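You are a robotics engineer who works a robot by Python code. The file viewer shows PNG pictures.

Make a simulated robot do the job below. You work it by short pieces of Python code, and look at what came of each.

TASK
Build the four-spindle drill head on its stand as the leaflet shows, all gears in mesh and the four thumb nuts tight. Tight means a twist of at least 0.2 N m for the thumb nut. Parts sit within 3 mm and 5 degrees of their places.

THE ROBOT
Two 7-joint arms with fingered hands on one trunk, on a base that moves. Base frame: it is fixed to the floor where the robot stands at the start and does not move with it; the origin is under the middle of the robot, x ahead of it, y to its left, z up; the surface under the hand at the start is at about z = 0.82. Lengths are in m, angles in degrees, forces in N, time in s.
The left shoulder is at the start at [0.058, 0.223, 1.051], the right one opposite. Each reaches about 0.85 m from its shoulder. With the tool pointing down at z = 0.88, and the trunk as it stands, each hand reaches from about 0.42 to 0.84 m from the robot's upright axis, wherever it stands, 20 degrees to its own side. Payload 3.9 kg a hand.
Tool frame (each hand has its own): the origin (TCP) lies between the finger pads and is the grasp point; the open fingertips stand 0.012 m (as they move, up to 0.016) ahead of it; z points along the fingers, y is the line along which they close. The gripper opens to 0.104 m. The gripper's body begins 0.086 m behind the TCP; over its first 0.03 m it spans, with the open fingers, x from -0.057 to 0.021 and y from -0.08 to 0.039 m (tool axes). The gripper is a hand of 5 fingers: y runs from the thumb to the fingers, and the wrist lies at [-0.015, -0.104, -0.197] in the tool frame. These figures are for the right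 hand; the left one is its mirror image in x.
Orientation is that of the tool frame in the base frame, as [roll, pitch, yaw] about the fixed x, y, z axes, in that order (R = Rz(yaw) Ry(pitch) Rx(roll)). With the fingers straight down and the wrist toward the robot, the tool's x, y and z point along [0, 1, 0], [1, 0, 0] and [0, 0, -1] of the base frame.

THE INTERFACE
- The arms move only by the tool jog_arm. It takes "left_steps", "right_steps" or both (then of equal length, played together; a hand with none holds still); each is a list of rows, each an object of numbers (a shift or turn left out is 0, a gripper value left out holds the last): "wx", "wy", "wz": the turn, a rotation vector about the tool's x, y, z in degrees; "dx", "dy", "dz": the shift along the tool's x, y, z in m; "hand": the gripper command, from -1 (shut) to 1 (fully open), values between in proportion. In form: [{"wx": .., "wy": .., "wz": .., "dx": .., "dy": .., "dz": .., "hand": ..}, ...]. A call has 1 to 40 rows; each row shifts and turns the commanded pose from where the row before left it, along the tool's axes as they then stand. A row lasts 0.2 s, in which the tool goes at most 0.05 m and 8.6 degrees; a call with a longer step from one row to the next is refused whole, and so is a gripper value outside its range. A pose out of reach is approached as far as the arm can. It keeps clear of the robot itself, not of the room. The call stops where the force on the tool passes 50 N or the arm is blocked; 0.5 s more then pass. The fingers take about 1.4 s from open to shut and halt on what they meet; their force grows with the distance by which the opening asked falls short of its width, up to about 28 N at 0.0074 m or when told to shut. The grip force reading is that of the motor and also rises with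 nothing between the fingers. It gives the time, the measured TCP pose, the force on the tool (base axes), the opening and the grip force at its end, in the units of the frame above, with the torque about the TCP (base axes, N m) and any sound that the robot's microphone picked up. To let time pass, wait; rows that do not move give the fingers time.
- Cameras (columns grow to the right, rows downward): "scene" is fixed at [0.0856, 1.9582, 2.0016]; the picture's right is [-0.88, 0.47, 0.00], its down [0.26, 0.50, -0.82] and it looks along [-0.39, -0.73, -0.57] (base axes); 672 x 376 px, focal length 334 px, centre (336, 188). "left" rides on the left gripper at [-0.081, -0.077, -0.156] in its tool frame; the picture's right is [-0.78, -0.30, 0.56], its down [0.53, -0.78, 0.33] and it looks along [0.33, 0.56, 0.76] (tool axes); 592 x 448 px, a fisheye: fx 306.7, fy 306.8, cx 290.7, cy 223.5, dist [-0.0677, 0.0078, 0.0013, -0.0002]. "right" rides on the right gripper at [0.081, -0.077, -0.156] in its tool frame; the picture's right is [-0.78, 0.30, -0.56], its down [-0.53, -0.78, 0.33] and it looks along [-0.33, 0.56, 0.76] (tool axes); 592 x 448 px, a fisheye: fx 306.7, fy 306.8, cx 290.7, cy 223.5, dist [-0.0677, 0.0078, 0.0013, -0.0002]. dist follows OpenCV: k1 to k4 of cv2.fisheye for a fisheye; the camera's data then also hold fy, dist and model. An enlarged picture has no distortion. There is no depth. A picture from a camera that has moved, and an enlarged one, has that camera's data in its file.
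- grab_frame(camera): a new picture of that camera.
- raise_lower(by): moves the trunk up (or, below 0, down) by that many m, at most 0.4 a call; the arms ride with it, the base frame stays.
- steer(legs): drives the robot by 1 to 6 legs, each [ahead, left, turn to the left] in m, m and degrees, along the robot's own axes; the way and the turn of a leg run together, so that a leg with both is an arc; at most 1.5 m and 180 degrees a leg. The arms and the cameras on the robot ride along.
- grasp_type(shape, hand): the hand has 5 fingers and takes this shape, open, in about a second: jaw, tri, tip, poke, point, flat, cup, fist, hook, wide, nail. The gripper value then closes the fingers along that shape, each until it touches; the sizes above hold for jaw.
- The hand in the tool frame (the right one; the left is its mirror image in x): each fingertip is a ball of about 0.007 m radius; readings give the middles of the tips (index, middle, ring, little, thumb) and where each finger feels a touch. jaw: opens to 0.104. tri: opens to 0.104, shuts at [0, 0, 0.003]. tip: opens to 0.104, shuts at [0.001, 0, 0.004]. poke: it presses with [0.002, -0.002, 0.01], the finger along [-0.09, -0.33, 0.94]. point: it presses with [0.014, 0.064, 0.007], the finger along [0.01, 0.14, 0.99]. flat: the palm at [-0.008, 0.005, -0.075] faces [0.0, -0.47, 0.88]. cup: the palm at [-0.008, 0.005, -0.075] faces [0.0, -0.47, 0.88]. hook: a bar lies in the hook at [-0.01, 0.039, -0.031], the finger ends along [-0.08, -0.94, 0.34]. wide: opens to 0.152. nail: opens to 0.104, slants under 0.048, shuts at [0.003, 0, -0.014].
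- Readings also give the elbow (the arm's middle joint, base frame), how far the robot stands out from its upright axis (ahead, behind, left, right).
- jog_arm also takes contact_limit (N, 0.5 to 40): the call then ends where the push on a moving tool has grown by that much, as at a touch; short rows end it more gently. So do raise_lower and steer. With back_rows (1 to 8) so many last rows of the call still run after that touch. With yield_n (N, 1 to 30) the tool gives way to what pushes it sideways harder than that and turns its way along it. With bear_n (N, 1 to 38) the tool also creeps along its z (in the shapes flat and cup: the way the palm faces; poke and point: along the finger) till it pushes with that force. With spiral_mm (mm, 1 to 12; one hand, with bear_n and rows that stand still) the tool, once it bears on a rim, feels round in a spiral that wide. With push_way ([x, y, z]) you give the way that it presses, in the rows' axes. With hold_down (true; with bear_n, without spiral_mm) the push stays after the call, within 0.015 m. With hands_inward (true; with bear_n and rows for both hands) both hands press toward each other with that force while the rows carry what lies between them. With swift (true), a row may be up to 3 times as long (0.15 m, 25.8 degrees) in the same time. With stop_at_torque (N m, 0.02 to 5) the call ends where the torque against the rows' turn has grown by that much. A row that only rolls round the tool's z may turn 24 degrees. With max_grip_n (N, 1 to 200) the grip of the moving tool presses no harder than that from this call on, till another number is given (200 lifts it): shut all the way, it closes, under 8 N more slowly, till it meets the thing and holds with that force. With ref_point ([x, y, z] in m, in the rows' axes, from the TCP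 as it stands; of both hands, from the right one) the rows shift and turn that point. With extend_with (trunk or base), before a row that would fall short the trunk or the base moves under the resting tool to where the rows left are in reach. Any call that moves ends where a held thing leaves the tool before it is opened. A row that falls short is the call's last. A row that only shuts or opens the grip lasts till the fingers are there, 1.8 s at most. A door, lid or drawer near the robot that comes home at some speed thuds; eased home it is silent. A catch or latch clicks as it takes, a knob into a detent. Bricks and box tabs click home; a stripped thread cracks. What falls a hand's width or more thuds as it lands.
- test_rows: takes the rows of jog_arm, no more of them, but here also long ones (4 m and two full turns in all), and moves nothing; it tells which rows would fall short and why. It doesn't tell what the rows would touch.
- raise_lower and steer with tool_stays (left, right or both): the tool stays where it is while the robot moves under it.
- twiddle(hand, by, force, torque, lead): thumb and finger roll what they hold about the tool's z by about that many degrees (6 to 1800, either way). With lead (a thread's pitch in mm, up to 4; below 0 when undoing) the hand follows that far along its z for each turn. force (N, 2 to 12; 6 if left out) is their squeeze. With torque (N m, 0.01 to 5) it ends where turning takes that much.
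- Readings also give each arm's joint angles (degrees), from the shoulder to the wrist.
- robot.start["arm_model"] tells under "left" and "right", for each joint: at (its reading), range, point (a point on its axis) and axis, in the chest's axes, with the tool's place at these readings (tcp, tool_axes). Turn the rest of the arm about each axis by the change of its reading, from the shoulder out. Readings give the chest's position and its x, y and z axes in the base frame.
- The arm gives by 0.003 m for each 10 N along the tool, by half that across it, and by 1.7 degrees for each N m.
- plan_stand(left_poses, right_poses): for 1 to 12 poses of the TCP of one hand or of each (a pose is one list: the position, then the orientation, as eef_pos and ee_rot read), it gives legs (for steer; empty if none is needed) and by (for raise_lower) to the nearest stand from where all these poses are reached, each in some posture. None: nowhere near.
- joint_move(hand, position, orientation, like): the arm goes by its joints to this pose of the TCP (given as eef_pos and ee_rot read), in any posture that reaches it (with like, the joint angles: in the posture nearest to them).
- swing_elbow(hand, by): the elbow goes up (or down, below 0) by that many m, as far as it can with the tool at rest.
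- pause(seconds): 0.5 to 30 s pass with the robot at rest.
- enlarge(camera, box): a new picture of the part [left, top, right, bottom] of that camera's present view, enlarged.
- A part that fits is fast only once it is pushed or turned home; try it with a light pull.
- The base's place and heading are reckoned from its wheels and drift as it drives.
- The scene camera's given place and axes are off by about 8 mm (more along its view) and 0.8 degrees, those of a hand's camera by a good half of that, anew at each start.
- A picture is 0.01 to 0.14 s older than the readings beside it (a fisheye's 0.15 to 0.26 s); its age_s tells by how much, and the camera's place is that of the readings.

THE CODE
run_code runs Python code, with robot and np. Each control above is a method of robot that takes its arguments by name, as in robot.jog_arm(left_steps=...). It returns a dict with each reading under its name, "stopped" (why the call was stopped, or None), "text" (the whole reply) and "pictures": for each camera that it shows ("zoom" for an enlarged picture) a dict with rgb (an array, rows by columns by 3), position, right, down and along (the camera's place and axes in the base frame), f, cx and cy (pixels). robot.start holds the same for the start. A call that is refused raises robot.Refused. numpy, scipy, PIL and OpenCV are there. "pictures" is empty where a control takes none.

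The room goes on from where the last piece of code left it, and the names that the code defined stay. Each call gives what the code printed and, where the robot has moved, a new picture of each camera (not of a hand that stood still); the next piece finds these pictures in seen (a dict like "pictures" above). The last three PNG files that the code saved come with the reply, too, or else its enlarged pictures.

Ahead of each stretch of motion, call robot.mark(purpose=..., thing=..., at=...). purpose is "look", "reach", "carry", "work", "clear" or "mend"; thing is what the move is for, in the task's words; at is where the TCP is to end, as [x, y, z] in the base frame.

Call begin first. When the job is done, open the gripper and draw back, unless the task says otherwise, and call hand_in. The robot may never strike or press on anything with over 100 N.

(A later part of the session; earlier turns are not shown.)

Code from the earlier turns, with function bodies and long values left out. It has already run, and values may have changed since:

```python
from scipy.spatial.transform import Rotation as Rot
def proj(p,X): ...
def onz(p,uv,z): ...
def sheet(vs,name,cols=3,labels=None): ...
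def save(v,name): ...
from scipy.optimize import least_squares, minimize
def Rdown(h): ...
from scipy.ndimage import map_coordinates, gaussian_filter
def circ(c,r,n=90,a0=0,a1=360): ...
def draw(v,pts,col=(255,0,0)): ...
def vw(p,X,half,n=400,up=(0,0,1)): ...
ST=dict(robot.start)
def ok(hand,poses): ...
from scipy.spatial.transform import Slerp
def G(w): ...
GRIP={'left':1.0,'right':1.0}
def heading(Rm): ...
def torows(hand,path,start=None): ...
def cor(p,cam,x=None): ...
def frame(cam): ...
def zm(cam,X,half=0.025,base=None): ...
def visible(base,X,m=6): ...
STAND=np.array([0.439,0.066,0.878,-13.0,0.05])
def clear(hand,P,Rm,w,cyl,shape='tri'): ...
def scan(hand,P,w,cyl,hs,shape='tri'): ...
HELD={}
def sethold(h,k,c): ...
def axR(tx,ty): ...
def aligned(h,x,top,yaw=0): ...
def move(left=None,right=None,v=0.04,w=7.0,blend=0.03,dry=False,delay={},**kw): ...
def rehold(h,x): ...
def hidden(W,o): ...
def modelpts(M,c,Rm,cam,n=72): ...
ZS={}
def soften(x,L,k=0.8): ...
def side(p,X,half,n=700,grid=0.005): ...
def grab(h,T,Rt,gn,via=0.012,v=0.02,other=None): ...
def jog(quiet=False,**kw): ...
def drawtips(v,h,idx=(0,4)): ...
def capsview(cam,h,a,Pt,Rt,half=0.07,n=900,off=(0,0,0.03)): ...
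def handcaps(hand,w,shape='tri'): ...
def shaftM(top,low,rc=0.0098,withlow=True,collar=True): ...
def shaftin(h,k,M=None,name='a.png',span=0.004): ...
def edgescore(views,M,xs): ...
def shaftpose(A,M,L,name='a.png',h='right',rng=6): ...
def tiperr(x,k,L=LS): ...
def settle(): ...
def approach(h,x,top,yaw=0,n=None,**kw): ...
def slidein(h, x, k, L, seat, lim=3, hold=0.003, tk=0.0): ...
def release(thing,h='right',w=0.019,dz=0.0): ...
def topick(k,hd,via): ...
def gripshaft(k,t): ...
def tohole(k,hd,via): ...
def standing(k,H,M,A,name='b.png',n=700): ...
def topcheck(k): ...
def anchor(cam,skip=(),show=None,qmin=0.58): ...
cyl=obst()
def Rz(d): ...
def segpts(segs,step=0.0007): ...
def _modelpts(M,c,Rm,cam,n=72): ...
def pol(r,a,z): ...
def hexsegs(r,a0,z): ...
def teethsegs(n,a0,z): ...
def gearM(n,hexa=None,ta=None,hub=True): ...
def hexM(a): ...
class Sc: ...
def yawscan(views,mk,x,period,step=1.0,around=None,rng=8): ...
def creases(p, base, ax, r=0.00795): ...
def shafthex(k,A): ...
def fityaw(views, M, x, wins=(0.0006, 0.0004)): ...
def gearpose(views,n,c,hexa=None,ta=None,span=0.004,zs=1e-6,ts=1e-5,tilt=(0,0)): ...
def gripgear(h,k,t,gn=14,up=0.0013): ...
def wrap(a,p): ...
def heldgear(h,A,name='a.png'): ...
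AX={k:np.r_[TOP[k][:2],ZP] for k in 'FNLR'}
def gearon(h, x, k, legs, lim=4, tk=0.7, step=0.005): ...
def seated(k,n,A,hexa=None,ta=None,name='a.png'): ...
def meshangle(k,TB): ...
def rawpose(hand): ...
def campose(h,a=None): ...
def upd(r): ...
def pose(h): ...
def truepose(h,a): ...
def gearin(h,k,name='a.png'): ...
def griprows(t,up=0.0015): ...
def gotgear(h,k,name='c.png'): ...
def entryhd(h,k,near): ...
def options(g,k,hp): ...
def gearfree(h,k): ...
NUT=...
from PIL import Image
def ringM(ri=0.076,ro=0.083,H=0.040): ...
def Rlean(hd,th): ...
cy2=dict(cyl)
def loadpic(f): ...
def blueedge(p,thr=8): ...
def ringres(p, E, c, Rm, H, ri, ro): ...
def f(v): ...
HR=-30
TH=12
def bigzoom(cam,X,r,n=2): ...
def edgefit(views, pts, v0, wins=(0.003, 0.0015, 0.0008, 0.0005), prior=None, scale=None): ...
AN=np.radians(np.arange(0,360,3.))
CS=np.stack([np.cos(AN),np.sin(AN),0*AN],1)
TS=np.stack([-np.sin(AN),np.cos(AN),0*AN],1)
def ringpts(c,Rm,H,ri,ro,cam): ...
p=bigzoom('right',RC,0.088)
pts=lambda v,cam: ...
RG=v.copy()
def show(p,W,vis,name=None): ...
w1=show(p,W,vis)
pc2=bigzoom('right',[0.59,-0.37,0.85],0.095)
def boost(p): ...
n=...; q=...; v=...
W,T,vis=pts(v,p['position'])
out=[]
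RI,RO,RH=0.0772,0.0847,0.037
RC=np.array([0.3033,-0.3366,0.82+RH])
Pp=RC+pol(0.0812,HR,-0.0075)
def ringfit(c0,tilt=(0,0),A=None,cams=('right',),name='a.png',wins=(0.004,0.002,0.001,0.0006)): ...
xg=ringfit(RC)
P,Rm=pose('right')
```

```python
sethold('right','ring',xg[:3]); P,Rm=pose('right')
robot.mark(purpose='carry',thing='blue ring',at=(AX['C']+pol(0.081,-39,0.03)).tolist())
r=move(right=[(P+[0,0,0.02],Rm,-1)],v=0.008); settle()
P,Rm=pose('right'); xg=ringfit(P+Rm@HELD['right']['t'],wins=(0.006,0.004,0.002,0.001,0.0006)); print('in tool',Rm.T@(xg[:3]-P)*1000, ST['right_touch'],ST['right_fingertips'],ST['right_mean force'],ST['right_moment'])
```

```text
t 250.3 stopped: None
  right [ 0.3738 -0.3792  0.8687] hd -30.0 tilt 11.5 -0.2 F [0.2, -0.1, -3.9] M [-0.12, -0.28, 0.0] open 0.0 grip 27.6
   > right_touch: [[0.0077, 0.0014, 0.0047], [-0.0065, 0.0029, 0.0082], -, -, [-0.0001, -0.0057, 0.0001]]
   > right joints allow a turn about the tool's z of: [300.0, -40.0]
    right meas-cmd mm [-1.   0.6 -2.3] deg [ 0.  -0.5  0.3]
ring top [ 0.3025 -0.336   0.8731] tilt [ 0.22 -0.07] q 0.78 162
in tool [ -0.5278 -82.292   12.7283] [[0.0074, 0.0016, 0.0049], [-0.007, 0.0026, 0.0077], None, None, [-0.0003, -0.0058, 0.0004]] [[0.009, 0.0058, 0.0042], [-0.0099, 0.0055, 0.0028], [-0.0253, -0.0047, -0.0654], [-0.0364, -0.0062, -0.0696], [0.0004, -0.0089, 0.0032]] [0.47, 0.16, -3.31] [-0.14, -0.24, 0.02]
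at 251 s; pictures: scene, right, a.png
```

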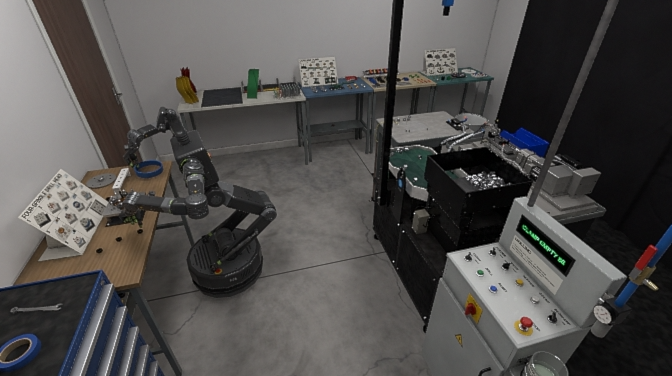

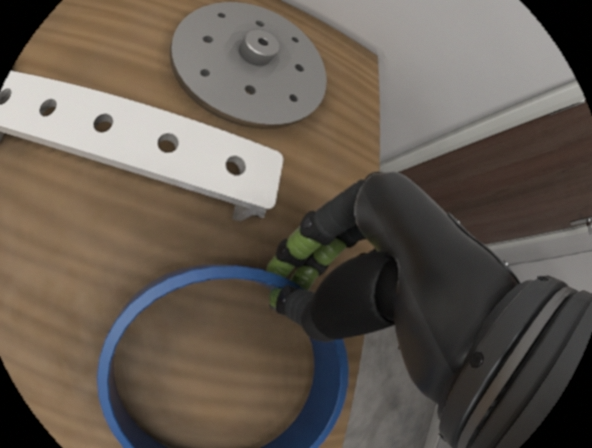

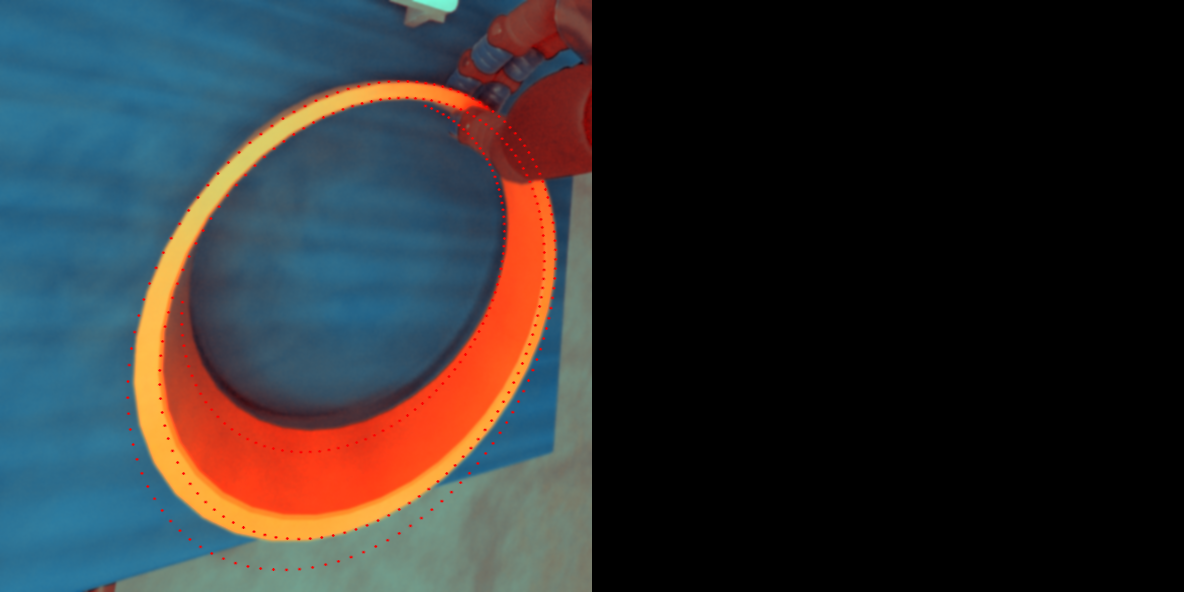

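```python
T0=np.array([0.0002,-0.0824,0.0082]); RG0=HELD['right']['Rg'].copy()
def ringguess(sag):
    P,Rm=pose('right'); Rs=Rot.from_euler('x',-sag,degrees=True).as_matrix(); piv=np.array([0,-0.001,0.003])
    c=P+Rm@(piv+Rs@(T0-piv)); a=Rm@Rs@(RG0.T@[0,0,1.]); rv=np.cross([0,0,1.],a); rv=rv/(np.linalg.norm(rv)+1e-12)*np.arccos(np.clip(a[2],-1,1)); return c,rv[:2]
def ringnow(A=None,name='a.png',sags=np.arange(-2,30,1.0)):
    P,Rm=pose('right'); p=bigzoom('right',P+Rm@T0,0.095); E=blueedge(p,4)[::4]; best=[]
    for s in sags:
        c,t=ringguess(s); e=ringres(p,E,c,axR(*t),RH,RI,RO); best.append(np.exp(-(e/0.0015)**2).sum())
    s=sags[int(np.argmax(best))]; c,t=ringguess(s); print('sag guess',s)
    v=ringfit(c,t,A,name=name,wins=(0.003,0.002,0.001,0.0006)); a=Rm.T@axR(*v[3:])@[0,0,1.]
    print('axis in tool: pitch %.1f roll %.1f'%(np.degrees(np.arctan2(-a[1],-a[2])),np.degrees(np.arcsin(a[0]))),'centre in tool',Rm.T@(v[:3]-P)*1000,'lowest z %.4f'%(v[:3]+(CS*RO-[0,0,RH])@axR(*v[3:]).T)[:,2].min())
    return v
xg=ringnow()
```

```text
sag guess 4.0
ring top [ 0.3022 -0.3356  0.8698] tilt [-2.61 -3.31] q 0.96 277
axis in tool: pitch 16.2 roll 0.5 centre in tool [ -0.2246 -82.0295  15.994 ] lowest z 0.8267
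at 251 s; pictures: a.png
```

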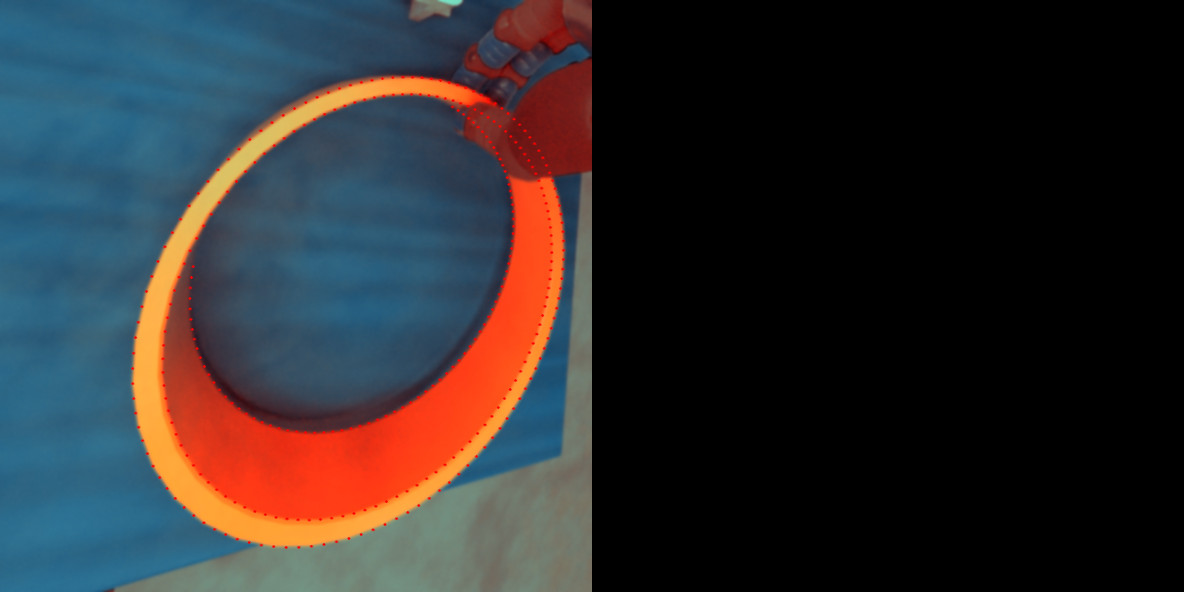

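```python
P,Rm=pose('right')
r=move(right=[(P+[0,0,0.003],Rlean(HR,16.2),-1)],v=0.008,w=2); upd(robot.pause(seconds=1.0))
xg=ringnow(); print(ST['right_touch'],ST['right_mean force'])
```

```text
t 252.0 stopped: None
  right [ 0.3745 -0.3782  0.8705] hd -30.2 tilt 15.9 0.1 F [0.0, -0.1, -3.4] M [-0.15, -0.27, 0.0] open 0.0 grip 28.1
   > right_touch: [[0.0075, 0.0017, 0.0045], [-0.0075, 0.003, 0.0083], -, -, [-0.0012, -0.0055, -0.0013]]
   > right joints allow a turn about the tool's z of: [300.0, -40.0]
    right meas-cmd mm [-0.3  1.6 -3.5] deg [ 0.3 -0.3  0.1]
sag guess 5.0
ring top [ 0.3017 -0.3377  0.8771] tilt [-0.93 -0.51] q 0.95 277
axis in tool: pitch 16.8 roll 0.6 centre in tool [ -1.6719 -81.8341  16.6685] lowest z 0.8385
[[0.0091, 0.0013, 0.0052], [-0.0085, 0.0027, 0.0081], None, None, [-0.0009, -0.0053, -0.0011]] [0.04, 0.19, -3.27]
at 253 s; pictures: scene, right, a.png
```

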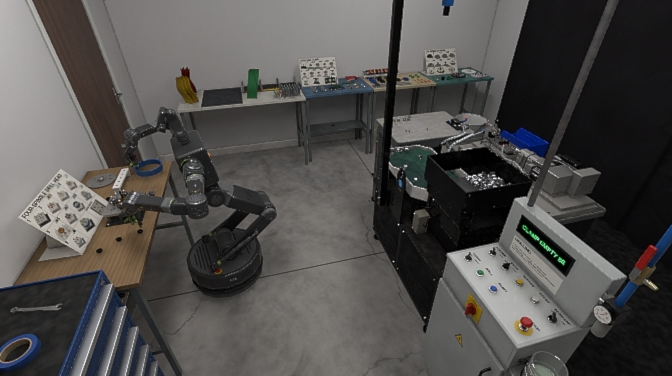

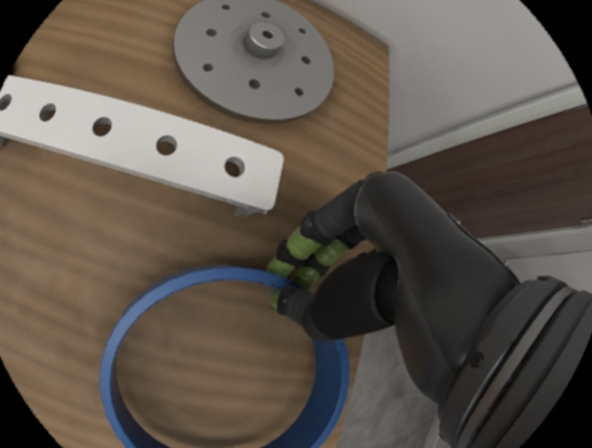

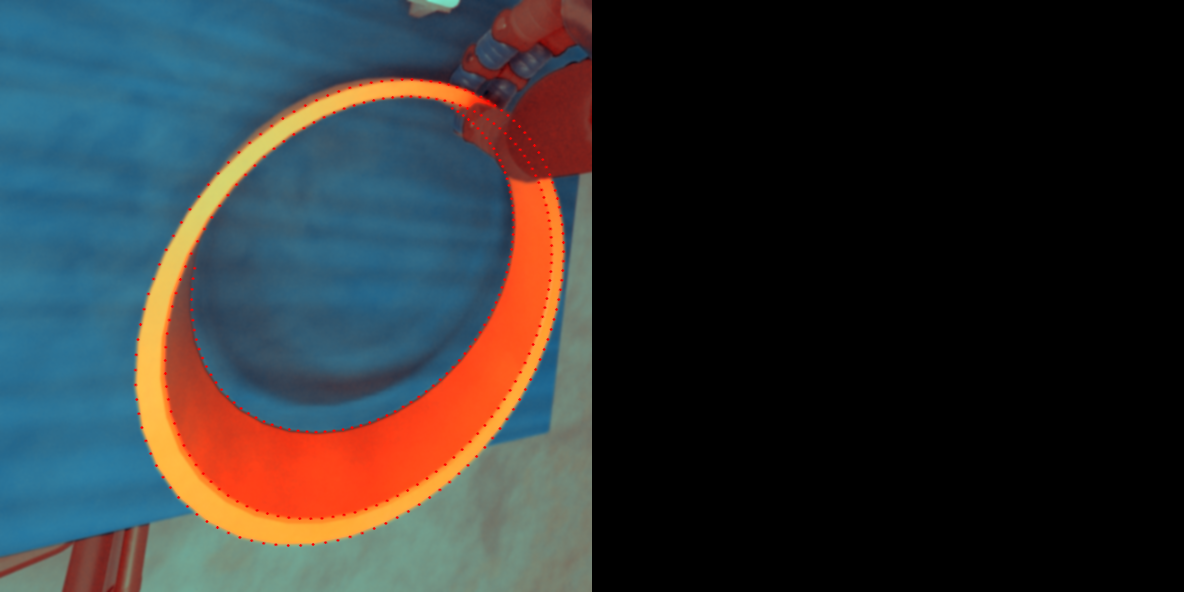

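```python
P,Rm=pose('right'); t=Rm.T@(xg[:3]-P); Rl_=axR(*xg[3:]).T@Rm   # tool orientation that makes the ring level
h0=heading(Rm); Rz_=lambda a:Rot.from_euler('z',a,degrees=True).as_matrix()
rad0=np.degrees(np.arctan2(*(P-xg[:3])[[1,0]])); print(h0,rad0)
Rf=Rz_(-38.5-rad0)@Rl_; X=AX['C']+[0,0,RH+0.048]-Rf@t; print(X,heading(Rf))
robot.mark(purpose='carry',thing='blue ring',at=X.tolist())
W=[(P+[0.003,0.005,0.06],Rl_,-1),(np.array([0.41,-0.26,1.02]),Rz_(-3)@Rl_,-1),(np.r_[X[:2]+[-0.012,-0.05],1.025],Rf,-1),(np.r_[X[:2],1.02],Rf,-1),(X,Rf,-1)]
r=move(right=W,v=0.025,blend=0.02); settle()
A={'right':anchor('right',show='b.png')}
xg=ringnow(A); print('bottom centre - axis',(xg[:3]+axR(*xg[3:])@[0,0,-RH]-AX['C'])*1000)
```

```text
-30.190153635597646 -29.047927829012348
[0.5053 0.0146 0.9613] -39.48259394712417
t 258.8 stopped: None
  right [0.5044 0.0159 0.966 ] hd -39.6 tilt 17.0 0.9 F [-0.9, -0.5, -3.6] M [-0.15, -0.23, 0.04] open 0.0001 grip 28.4
   > right_touch: [[0.0056, 0.0015, 0.0056], [-0.0102, 0.0026, 0.0088], -, -, [-0.0025, -0.0059, -0.0012]]
   > right joints allow a turn about the tool's z of: [60.0, -90.0]
    right meas-cmd mm [-2.4  2.8  3.6] deg [ 0.5 -0.3 -0.1]
right anchor ['sFL', 'sNL', 'sNR'] res [0.03 0.15 0.17] off [ 2.01 -0.35  2.16] [-0.04  0.01  0.04]
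sag guess 6.0
ring top [0.4411 0.07   0.9776] tilt [-2.59 -3.34] q 0.73 197
axis in tool: pitch 21.3 roll 0.7 centre in tool [  0.8812 -83.1088  13.3863] lowest z 0.9345
bottom centre - axis [ 3.1013  1.9401 56.7013]
at 259 s; pictures: scene, right, b.png, a.png
```

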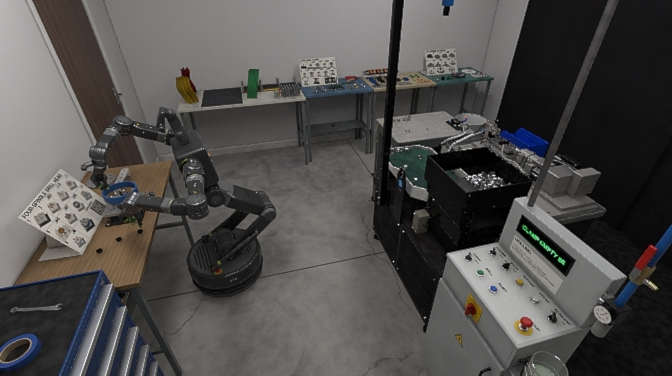

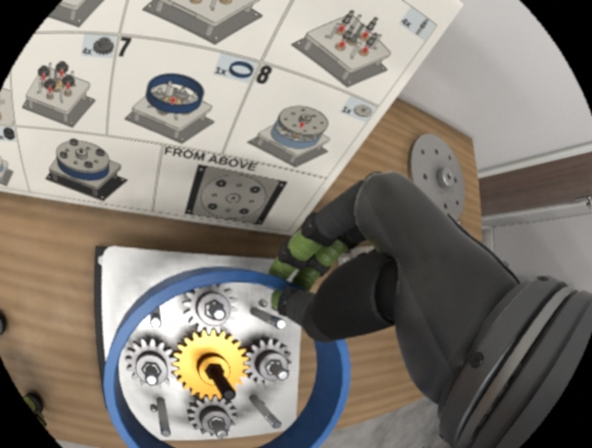

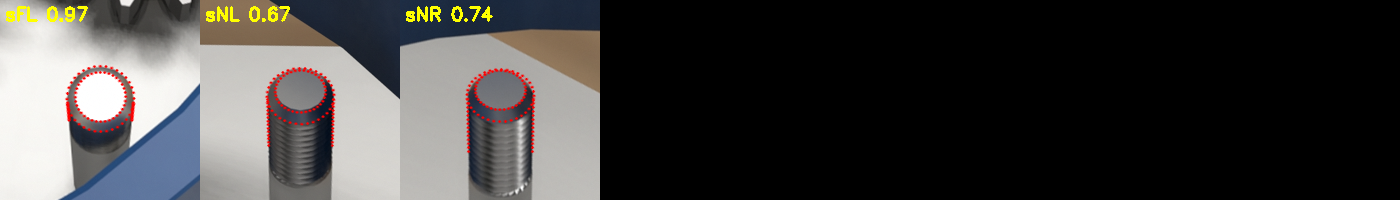

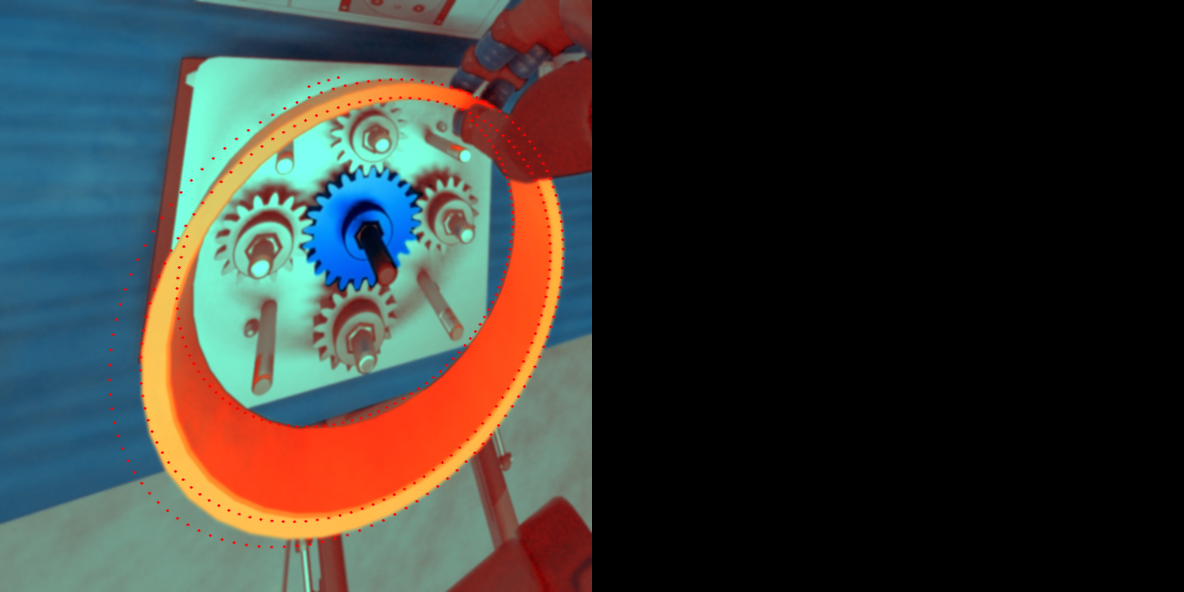

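```python
def ringnow(A=None,name='a.png',sags=np.arange(-2,30,1.0)):
    P,Rm=pose('right'); p=bigzoom('right',P+Rm@T0,0.095)
    if A: p=cor(p,'right',A['right'])
    E=blueedge(p,6)[::4]; best=[]
    for s in sags:
        c,t=ringguess(s); e=ringres(p,E,c,axR(*t),RH,RI,RO); best.append(np.exp(-(e/0.003)**2).sum())
    s=sags[int(np.argmax(best))]; c,t=ringguess(s); v=np.r_[c,t]; E=E[np.abs(ringres(p,E,c,axR(*t),RH,RI,RO))<0.01]
    for fs in (3,1,0.4): v=least_squares(lambda v:ringres(p,E,v[:3],axR(*v[3:]),RH,RI,RO)*1000,v,loss='cauchy',f_scale=fs,x_scale=[1e-3]*3+[0.012]*2).x
    print('outline',v[:3],np.degrees(v[3:]))
    v=ringfit(v[:3],v[3:],A,name=name,wins=(0.0015,0.001,0.0006)); a=Rm.T@axR(*v[3:])@[0,0,1.]
    print('axis in tool: pitch %.1f roll %.1f'%(np.degrees(np.arctan2(-a[1],-a[2])),np.degrees(np.arcsin(a[0]))),'centre in tool',Rm.T@(v[:3]-P)*1000,'lowest z %.4f'%(v[:3]+(CS*RO-[0,0,RH])@axR(*v[3:]).T)[:,2].min())
    print('bottom centre - axis',(v[:3]+axR(*v[3:])@[0,0,-RH]-AX['C'])*1000)
    return v
xg=ringnow(A)
pg=cor(zm('right',AX['C']+[0,0,0.02],0.08),'right',A['right']); save(vw(pg,AX['C']+[0,0,0.02],0.08,1000),'b.png')
```

```text
outline [0.4375 0.0634 0.9723] [-0.1051 -1.8052]
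ring top [0.4377 0.0634 0.9717] tilt [ 0.03 -1.37] q 0.89 275
axis in tool: pitch 18.1 roll -0.1 centre in tool [ -6.4268 -79.8016  18.5146] lowest z 0.9326
bottom centre - axis [-1.5223 -2.9801 50.6348]
at 259 s; pictures: a.png, b.png
```

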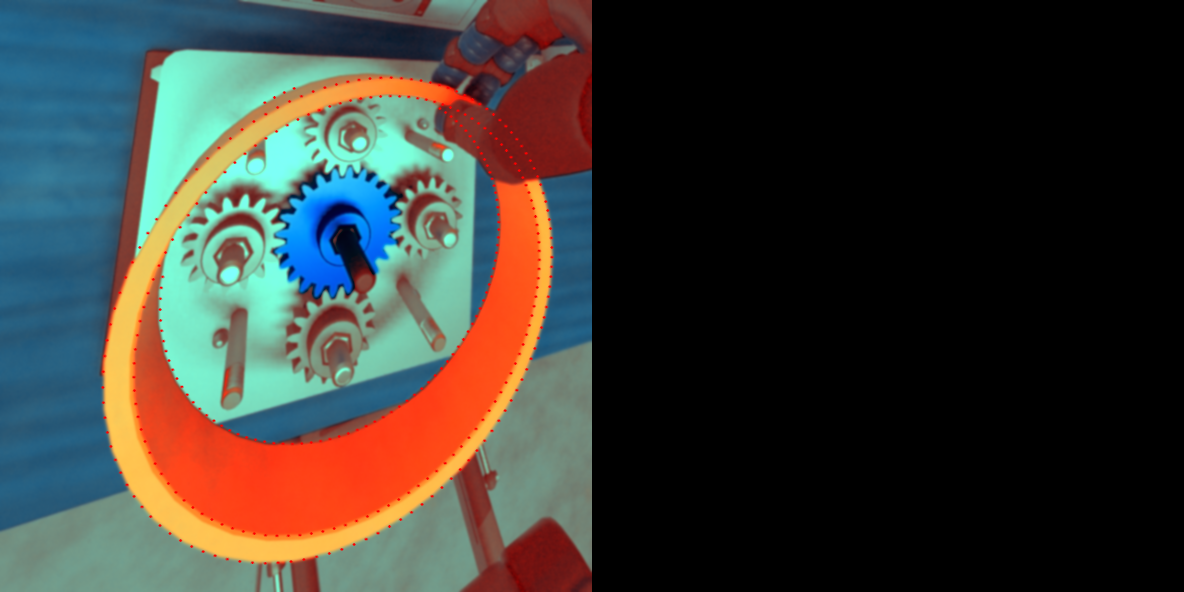

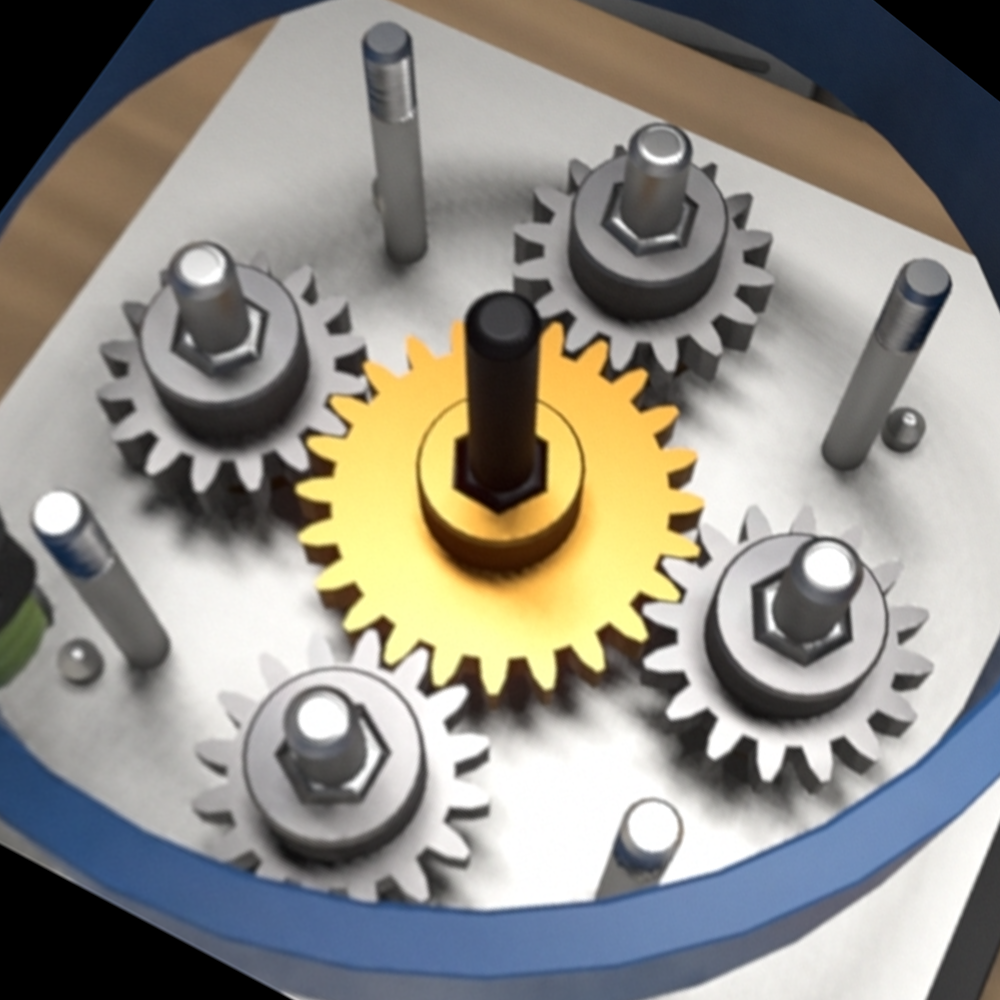

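```python
def lowerto(h,x,L,hs,yaw=0,lim=4,step=0.005,tk=1.0,off=(0,0,0)):
    y=soften(x,L,tk); P,Rm=pose(h); path=[]; g=GRIP[h]
    for j,hh in enumerate(hs):
        Pt,Rt=aligned(h,y,AX['C']+off+[0,0,hh+L],yaw); n=int(max(3 if j==0 else 1,np.ceil(np.linalg.norm(Pt-P)/step)))
        sl=Slerp([0,1],Rot.from_matrix([Rm,Rt]))
        for s in np.arange(1,n+1)/n:
            e=1-(1-s)**2 if j==0 else s; path.append((np.r_[(P+(Pt-P)*e)[:2],(P+(Pt-P)*s)[2]],sl(e).as_matrix(),g))
        P,Rm=Pt,Rt
    r=jog(**{h+'_steps':torows(h,path)},contact_limit=lim); print('to go mm',(pose(h)[0]-P)*1000); return r
for yw in (-6,-4,-2,0,2,4):
    Pt,Rt=aligned('right',xg,AX['C']+[0,0,RH],yw); print(yw,Pt,round(heading(Rt),1),[np.round(clear('right',Pt,Rt,w,cy2,'tri')[0]*1000,1) for w in (0.002,0.012)],clear('right',Pt,Rt,0.012,cy2,'tri')[1])
```

```text
-6 [0.5015 0.0122 0.9139] -45.9 [np.float64(4.7), np.float64(4.4)] FR
-4 [0.5034 0.0144 0.9139] -43.9 [np.float64(6.9), np.float64(5.6)] tF
-2 [0.5052 0.0166 0.9139] -41.9 [np.float64(6.5), np.float64(4.4)] tF
0 [0.5069 0.0189 0.9139] -39.9 [np.float64(5.2), np.float64(3.4)] tF
2 [0.5085 0.0213 0.9139] -37.9 [np.float64(4.0), np.float64(2.5)] tF
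4 [0.51   0.0237 0.9139] -35.9 [np.float64(2.9), np.float64(1.8)] tF
at 259 s; pictures: none, as the robot has not moved
```

```python
robot.mark(purpose='carry',thing='blue ring',at=[0.5043,0.0155,0.9139])
r=lowerto('right',xg,RH,[0.032,0.011],yaw=-3); print(r['stopped']); settle()
A={'right':anchor('right',show='b.png')}
xg=ringnow(A); print(ST['right_mean force'],ST['right_touch'])
```

```text
t 261.7 stopped: None
  right [0.5033 0.015  0.9223] hd -42.6 tilt 18.1 -0.1 F [-0.4, 0.4, -3.7] M [-0.18, -0.23, -0.02] open 0.0004 grip 27.8
   > right_touch: [[0.0048, 0.0028, 0.0045], [-0.009, 0.0035, 0.0078], -, -, [-0.002, -0.0065, -0.0011]]
   > right joints allow a turn about the tool's z of: [70.0, -100.0]
    right meas-cmd mm [-3.   2.7  1.1] deg [ 0.5 -0.3  0.2]
to go mm [-1.0344 -0.5167 -2.5352]
None
right anchor ['sFL'] res [0.04] off [ 2.37 -0.54  1.44] [-0.01 -0.02  0.01]
outline [0.4386 0.0653 0.9312] [ 0.3946 -0.313 ]
ring top [0.4387 0.0651 0.9307] tilt [ 0.45 -0.16] q 0.93 269
axis in tool: pitch 17.9 roll -0.6 centre in tool [ -6.7184 -79.9857  17.5633] lowest z 0.8930
bottom centre - axis [-1.3257 -0.9179  9.6609]
[0.58, -0.12, -3.51] [[0.007, 0.0006, 0.0049], [-0.0106, 0.0032, 0.0082], None, None, [-0.0023, -0.0062, -0.0007]]
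at 262 s; pictures: scene, right, b.png, a.png
```

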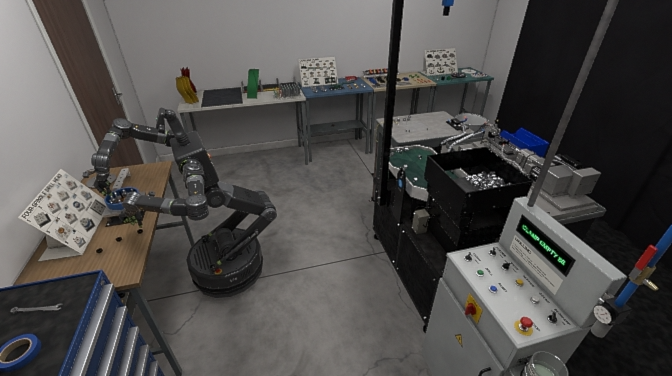

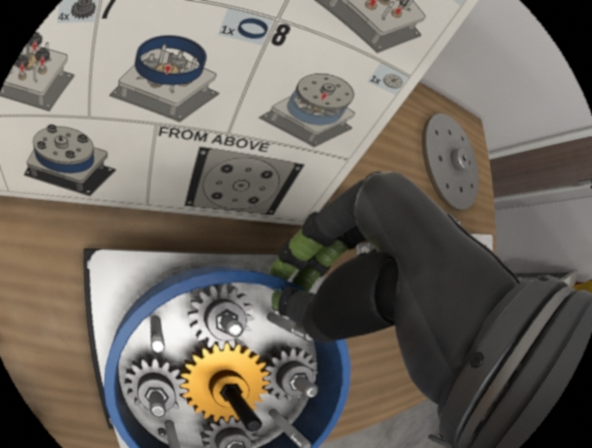

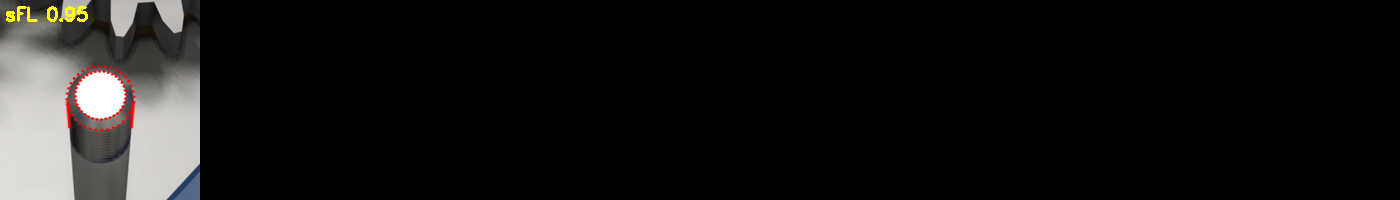

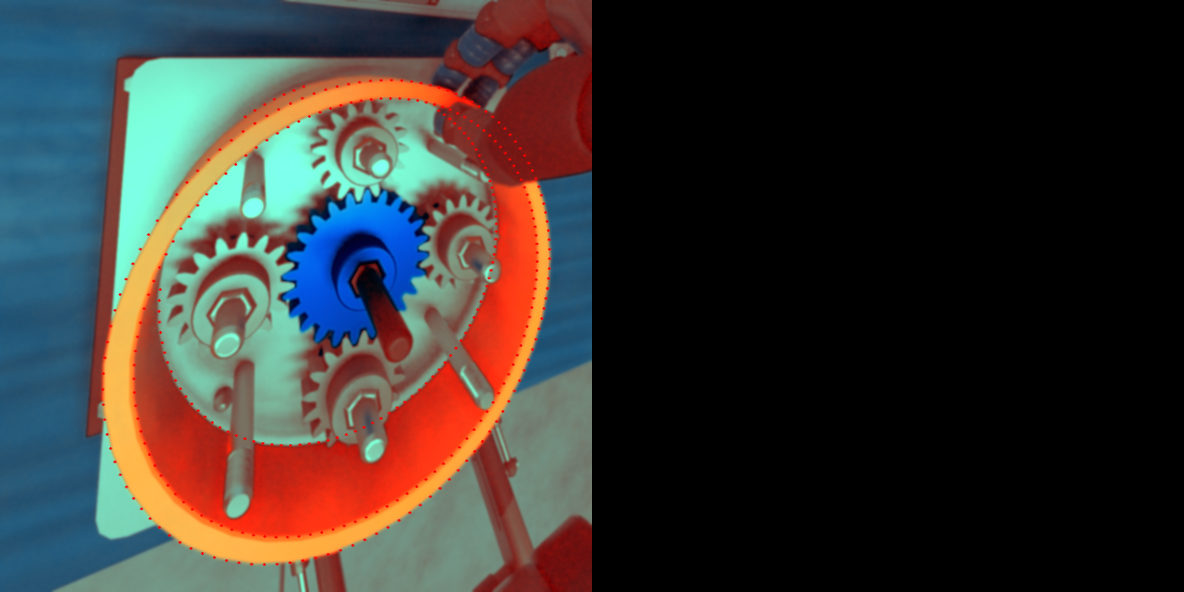

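```python
r=lowerto('right',xg,RH,[0.006,-0.003],lim=5,step=0.003); print(r['stopped']); settle()
A={'right':anchor('right')}
xg=ringnow(A); print(ST['right_mean force'],ST['right_moment'],ST['right_touch'])
p=zm('left',AX['C']+[0,0,0.02],0.11); save(vw(p,AX['C']+[0,0,0.02],0.11,1000),'b.png')
```

```text
t 263.9 stopped: None
  right [0.5049 0.0154 0.9117] hd -42.7 tilt 17.7 -0.7 F [0.7, 1.9, -2.2] M [-0.23, -0.14, -0.04] open 0.0 grip 28.3
   > right_touch: [[0.0074, 0.0014, 0.0052], [-0.0117, 0.0028, 0.0078], -, -, [-0.0019, -0.0066, -0.0012]]
   > right joints allow a turn about the tool's z of: [70.0, -100.0]
    right meas-cmd mm [-2.7  2.1  3. ] deg [ 0.3 -0.4  0.2]
to go mm [ 0.2579 -0.6444  1.6503]
None
right anchor ['sFL'] res [0.03] off [ 1.45 -0.55  0.98] [-0.01 -0.01  0.  ]
outline [0.4401 0.0664 0.9207] [0.2423 0.3328]
ring top [0.4401 0.0663 0.9203] tilt [0.21 0.4 ] q 0.89 266
axis in tool: pitch 17.2 roll -0.6 centre in tool [ -6.4278 -80.8346  16.7089] lowest z 0.8827
bottom centre - axis [-0.2839  0.0636 -0.6781]
[-0.23, 0.74, -2.39] [-0.2, -0.16, 0.03] [[0.0082, 0.001, 0.0051], [-0.012, 0.0034, 0.0074], None, None, [-0.0022, -0.0064, -0.0002]]
at 264 s; pictures: scene, right, a.png, b.png
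```

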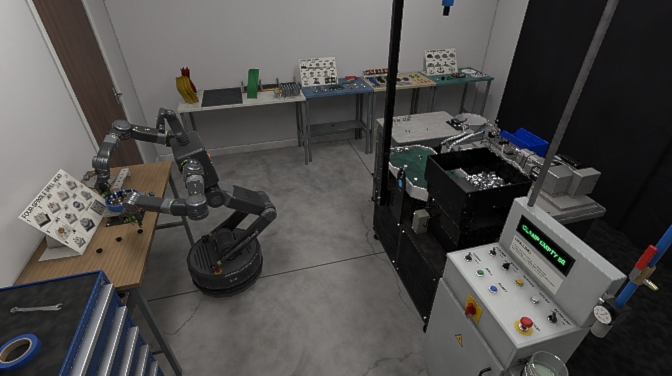

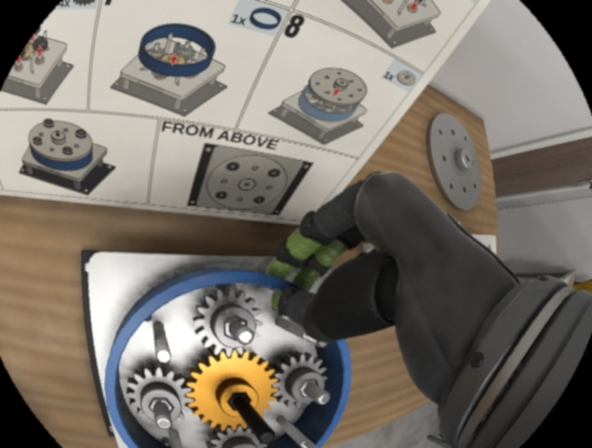

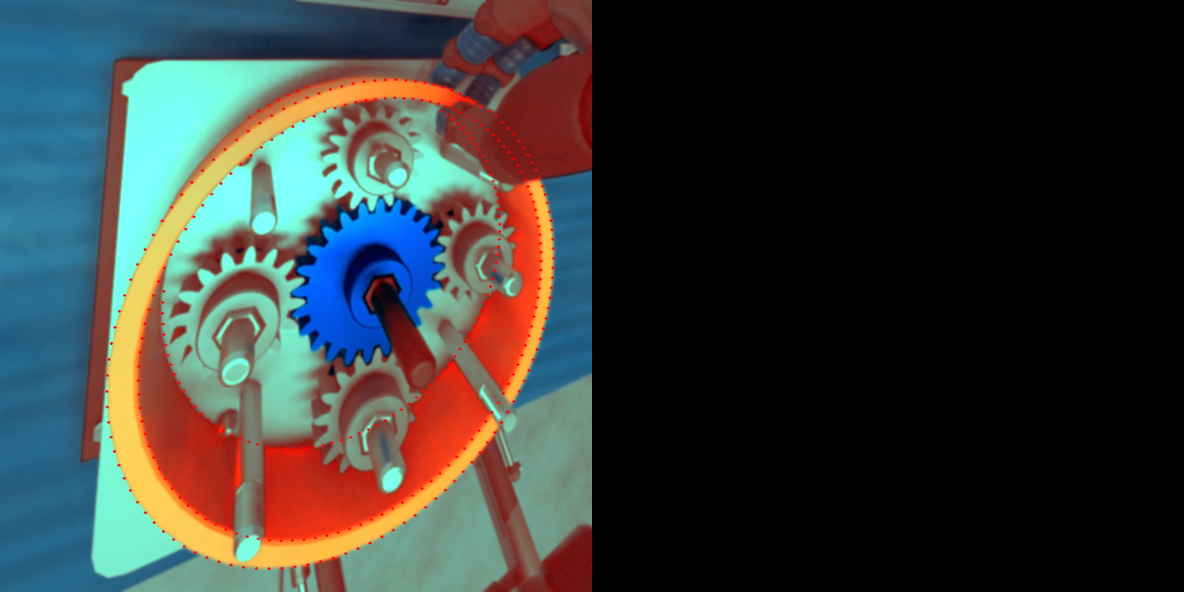

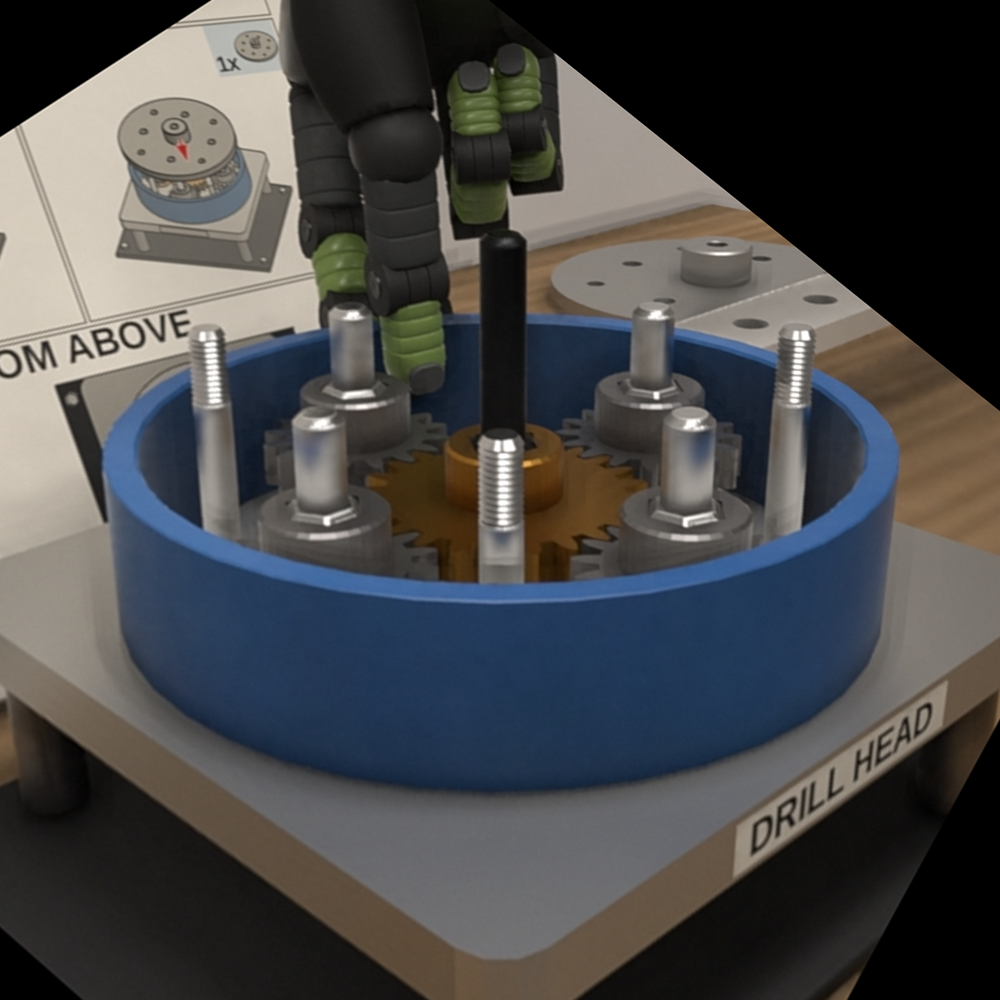

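```python
release('blue ring','right',w=0.013,dz=0.0008); settle()
A={'right':anchor('right')}
xg=ringfit(AX['C']+[0,0,RH],(0,0),A,name=None,wins=(0.0015,0.001,0.0006)); print((xg[:3]-AX['C'])*1000,ST['right_mean force'])
AN2=np.radians(np.arange(0,360,15.)); C2=np.stack([np.cos(AN2),np.sin(AN2),0*AN2],1); T2=np.stack([-np.sin(AN2),np.cos(AN2),0*AN2],1)
def coverpts(c,Rm,d,cam):
    # c: centre of the disc's top; d: R, thickness, hub r, hub h, spindle hole r, stud hole r, centre hole r
    R,t,hr,hh,r1,r2,r0=d; o=Rm.T@(cam-c); P=[];T=[];V=[]
    def add(p,tt,v): P.append(p);T.append(tt);V.append(v)
    near=lambda C,r:((o[:2]-C[:,:2]*r)*C[:,:2]).sum(1)>0
    add(CS*R,TS,np.ones(len(CS),bool)); add(CS*R-[0,0,t],TS,near(CS,R))
    for i in range(4):
        add(pol(0.05,90*i,0)+C2*r1,T2,np.ones(len(C2),bool)); add(pol(0.044*2**.5,45+90*i,0)+C2*r2,T2,np.ones(len(C2),bool))
    add(C2*r0+[0,0,hh],T2,np.ones(len(C2),bool)); add(CS[::2]*hr,TS[::2],near(CS[::2],hr)); add(CS[::2]*(hr-0.001)+[0,0,hh],TS[::2],np.ones(60,bool))
    a=np.arctan2(o[1],o[0]); b=np.arccos(hr/np.hypot(*o[:2]))
    for s in (-1,1): add(np.array([[hr*np.cos(a+s*b),hr*np.sin(a+s*b),z] for z in np.linspace(0.002,hh-0.002,8)]),np.tile([0,0,1.],(8,1)),np.ones(8,bool))
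    P=np.vstack(P);T=np.vstack(T);V=np.concatenate(V); dd=o-P; Q=P[:,None]+dd[:,None]/dd[:,2,None,None]*np.linspace(0.001,hh,15)[None,:,None]
    V&=~((np.linalg.norm(Q[...,:2],axis=2)<hr-0.0012)&(Q[...,2]<hh)).any(1)
    return c+P@Rm.T,T@Rm.T,V
pc2=ZS['cover2']; w=vw(pc2,[0.59,-0.37,0.83],0.1,900)
H_=onz(w,np.array([[394,311],[665,403],[534,623],[235,502]],float),0.828); c0=H_.mean(0); ya=np.degrees(np.arctan2(*(H_[0]-H_[2])[[1,0]])); print(c0,ya,np.linalg.norm(H_-c0,axis=1))
hid0=hidden; hidden=lambda W,c:np.zeros(len(W),bool)
pts=lambda v,cam:coverpts(v[:3],Rz_(v[3]*1000),v[4:],cam)
v,q,n=edgefit([pc2],pts,[*c0,ya/1000,0.085,0.008,0.017,0.018,0.0055,0.0046,0.0055],wins=(0.003,0.002,0.001,0.0006)); hidden=hid0
print(v,q,n); CV=v.copy(); W,T,vis=pts(v,pc2['position']); w=vw(pc2,[0.59,-0.37,0.83],0.1,1000); draw(w,W[vis]); save(w,'a.png')
```

```text
right meas-cmd mm [-2.3  1.   2.1] deg [ 0.2 -0.3  0.2]
right anchor ['sFL'] res [0.01] off [ 0.91 -0.04  0.46] [-0.   -0.01  0.  ]
ring top [0.4401 0.0662 0.9204] tilt [0.02 0.31] q 0.88 272
[-0.0743 -0.1149 36.3987] [0.04, 0.0, -0.33]
[ 0.5909 -0.372   0.828 ] -4.386896931730447 [0.0504 0.0506 0.0505 0.0505]
[ 0.5887 -0.3711  0.8303 -0.0044  0.084   0.0101  0.018   0.0179  0.0053  0.0045  0.0054] 0.9790356394129979 477
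at 267 s; pictures: scene, right, a.png
```

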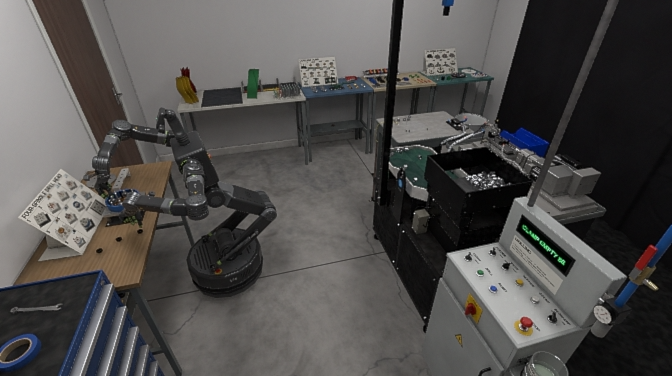

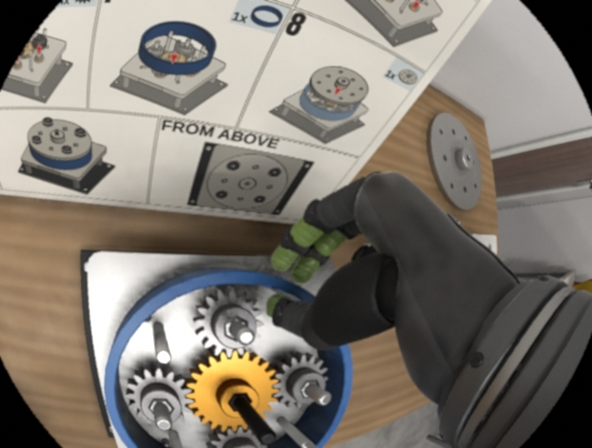

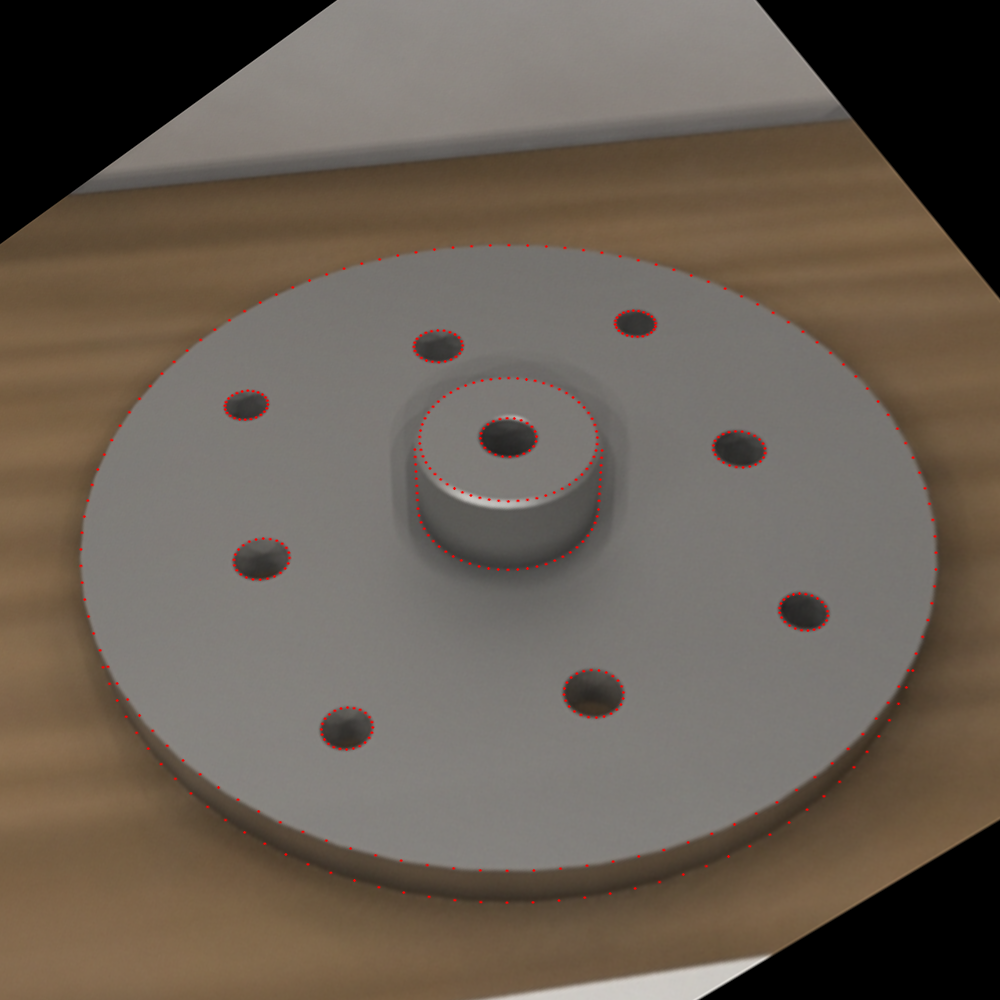

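```python
RH=0.0362; RING=xg.copy(); CD=np.array([0.084,0.010,0.018,0.018,0.0053,0.0045,0.0054]); CC=np.array([0.5887,-0.3711,0.830])
scan('right',AX['C']+[0,0,0.060],0.044,cyl,range(-80,20,5),'tri')
for hd in (-60,-45,-30,-15,-5):
    print(hd,ok('right',[(pose('right')[0]+[0,0,0.08],pose('right')[1]),(CC+[0,0,0.08],Rdown(hd)),(CC+[0,0,0.014],Rdown(hd)),(CC+[0,0,0.17],Rdown(hd)),(AX['C']+[0,0,0.12],Rdown(hd-8.4)),(AX['C']+[0,0,0.06],Rdown(hd-8.4))]))
def bright(w,g=2.5):
    w=dict(w); w['rgb']=(255*(w['rgb']/255.)**(1/g)).astype(np.uint8); return w
v1=bright(vw(zm('left',NUT['C']-[0,0,0.008],0.022),NUT['C']-[0,0,0.008],0.022,500),1.8)
S=np.array([*cyl['NL'][:2],0.937]); ps=zm('left',S,0.012); v2=vw(ps,S,0.012,500); u=(ps['position']-S)*[1,1,0]; u/=np.linalg.norm(u); draw(v2,np.array([S+u*0.004+[0,0,0.00125*k] for k in range(-7,6)]))
v3=bright(vw(zm('right',NUT['D']-[0,0,0.008],0.022),NUT['D']-[0,0,0.008],0.022,500),1.8) if visible(frame('right'),NUT['D'],10) else v1
sheet([v1,v2,v3],'a.png',3)
z=robot.enlarge(camera='left',box=[55,195,135,275])['pictures']['zoom']; Image.fromarray(z['rgb']).save('b.png')
```

```text
right -80:4 -75:6 -70:8 -65:9 -60:10 -55:7 -50:6 -45:6 -40:7 -35:5 -30:4 -25:4 -20:4 -15:5 -10:4 -5:3 0:3 5:3 10:4 15:6
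-60 ok
-45 ok
-30 ok
-15 ok
-5 ok
at 267 s; pictures: scene, a.png, b.png
```

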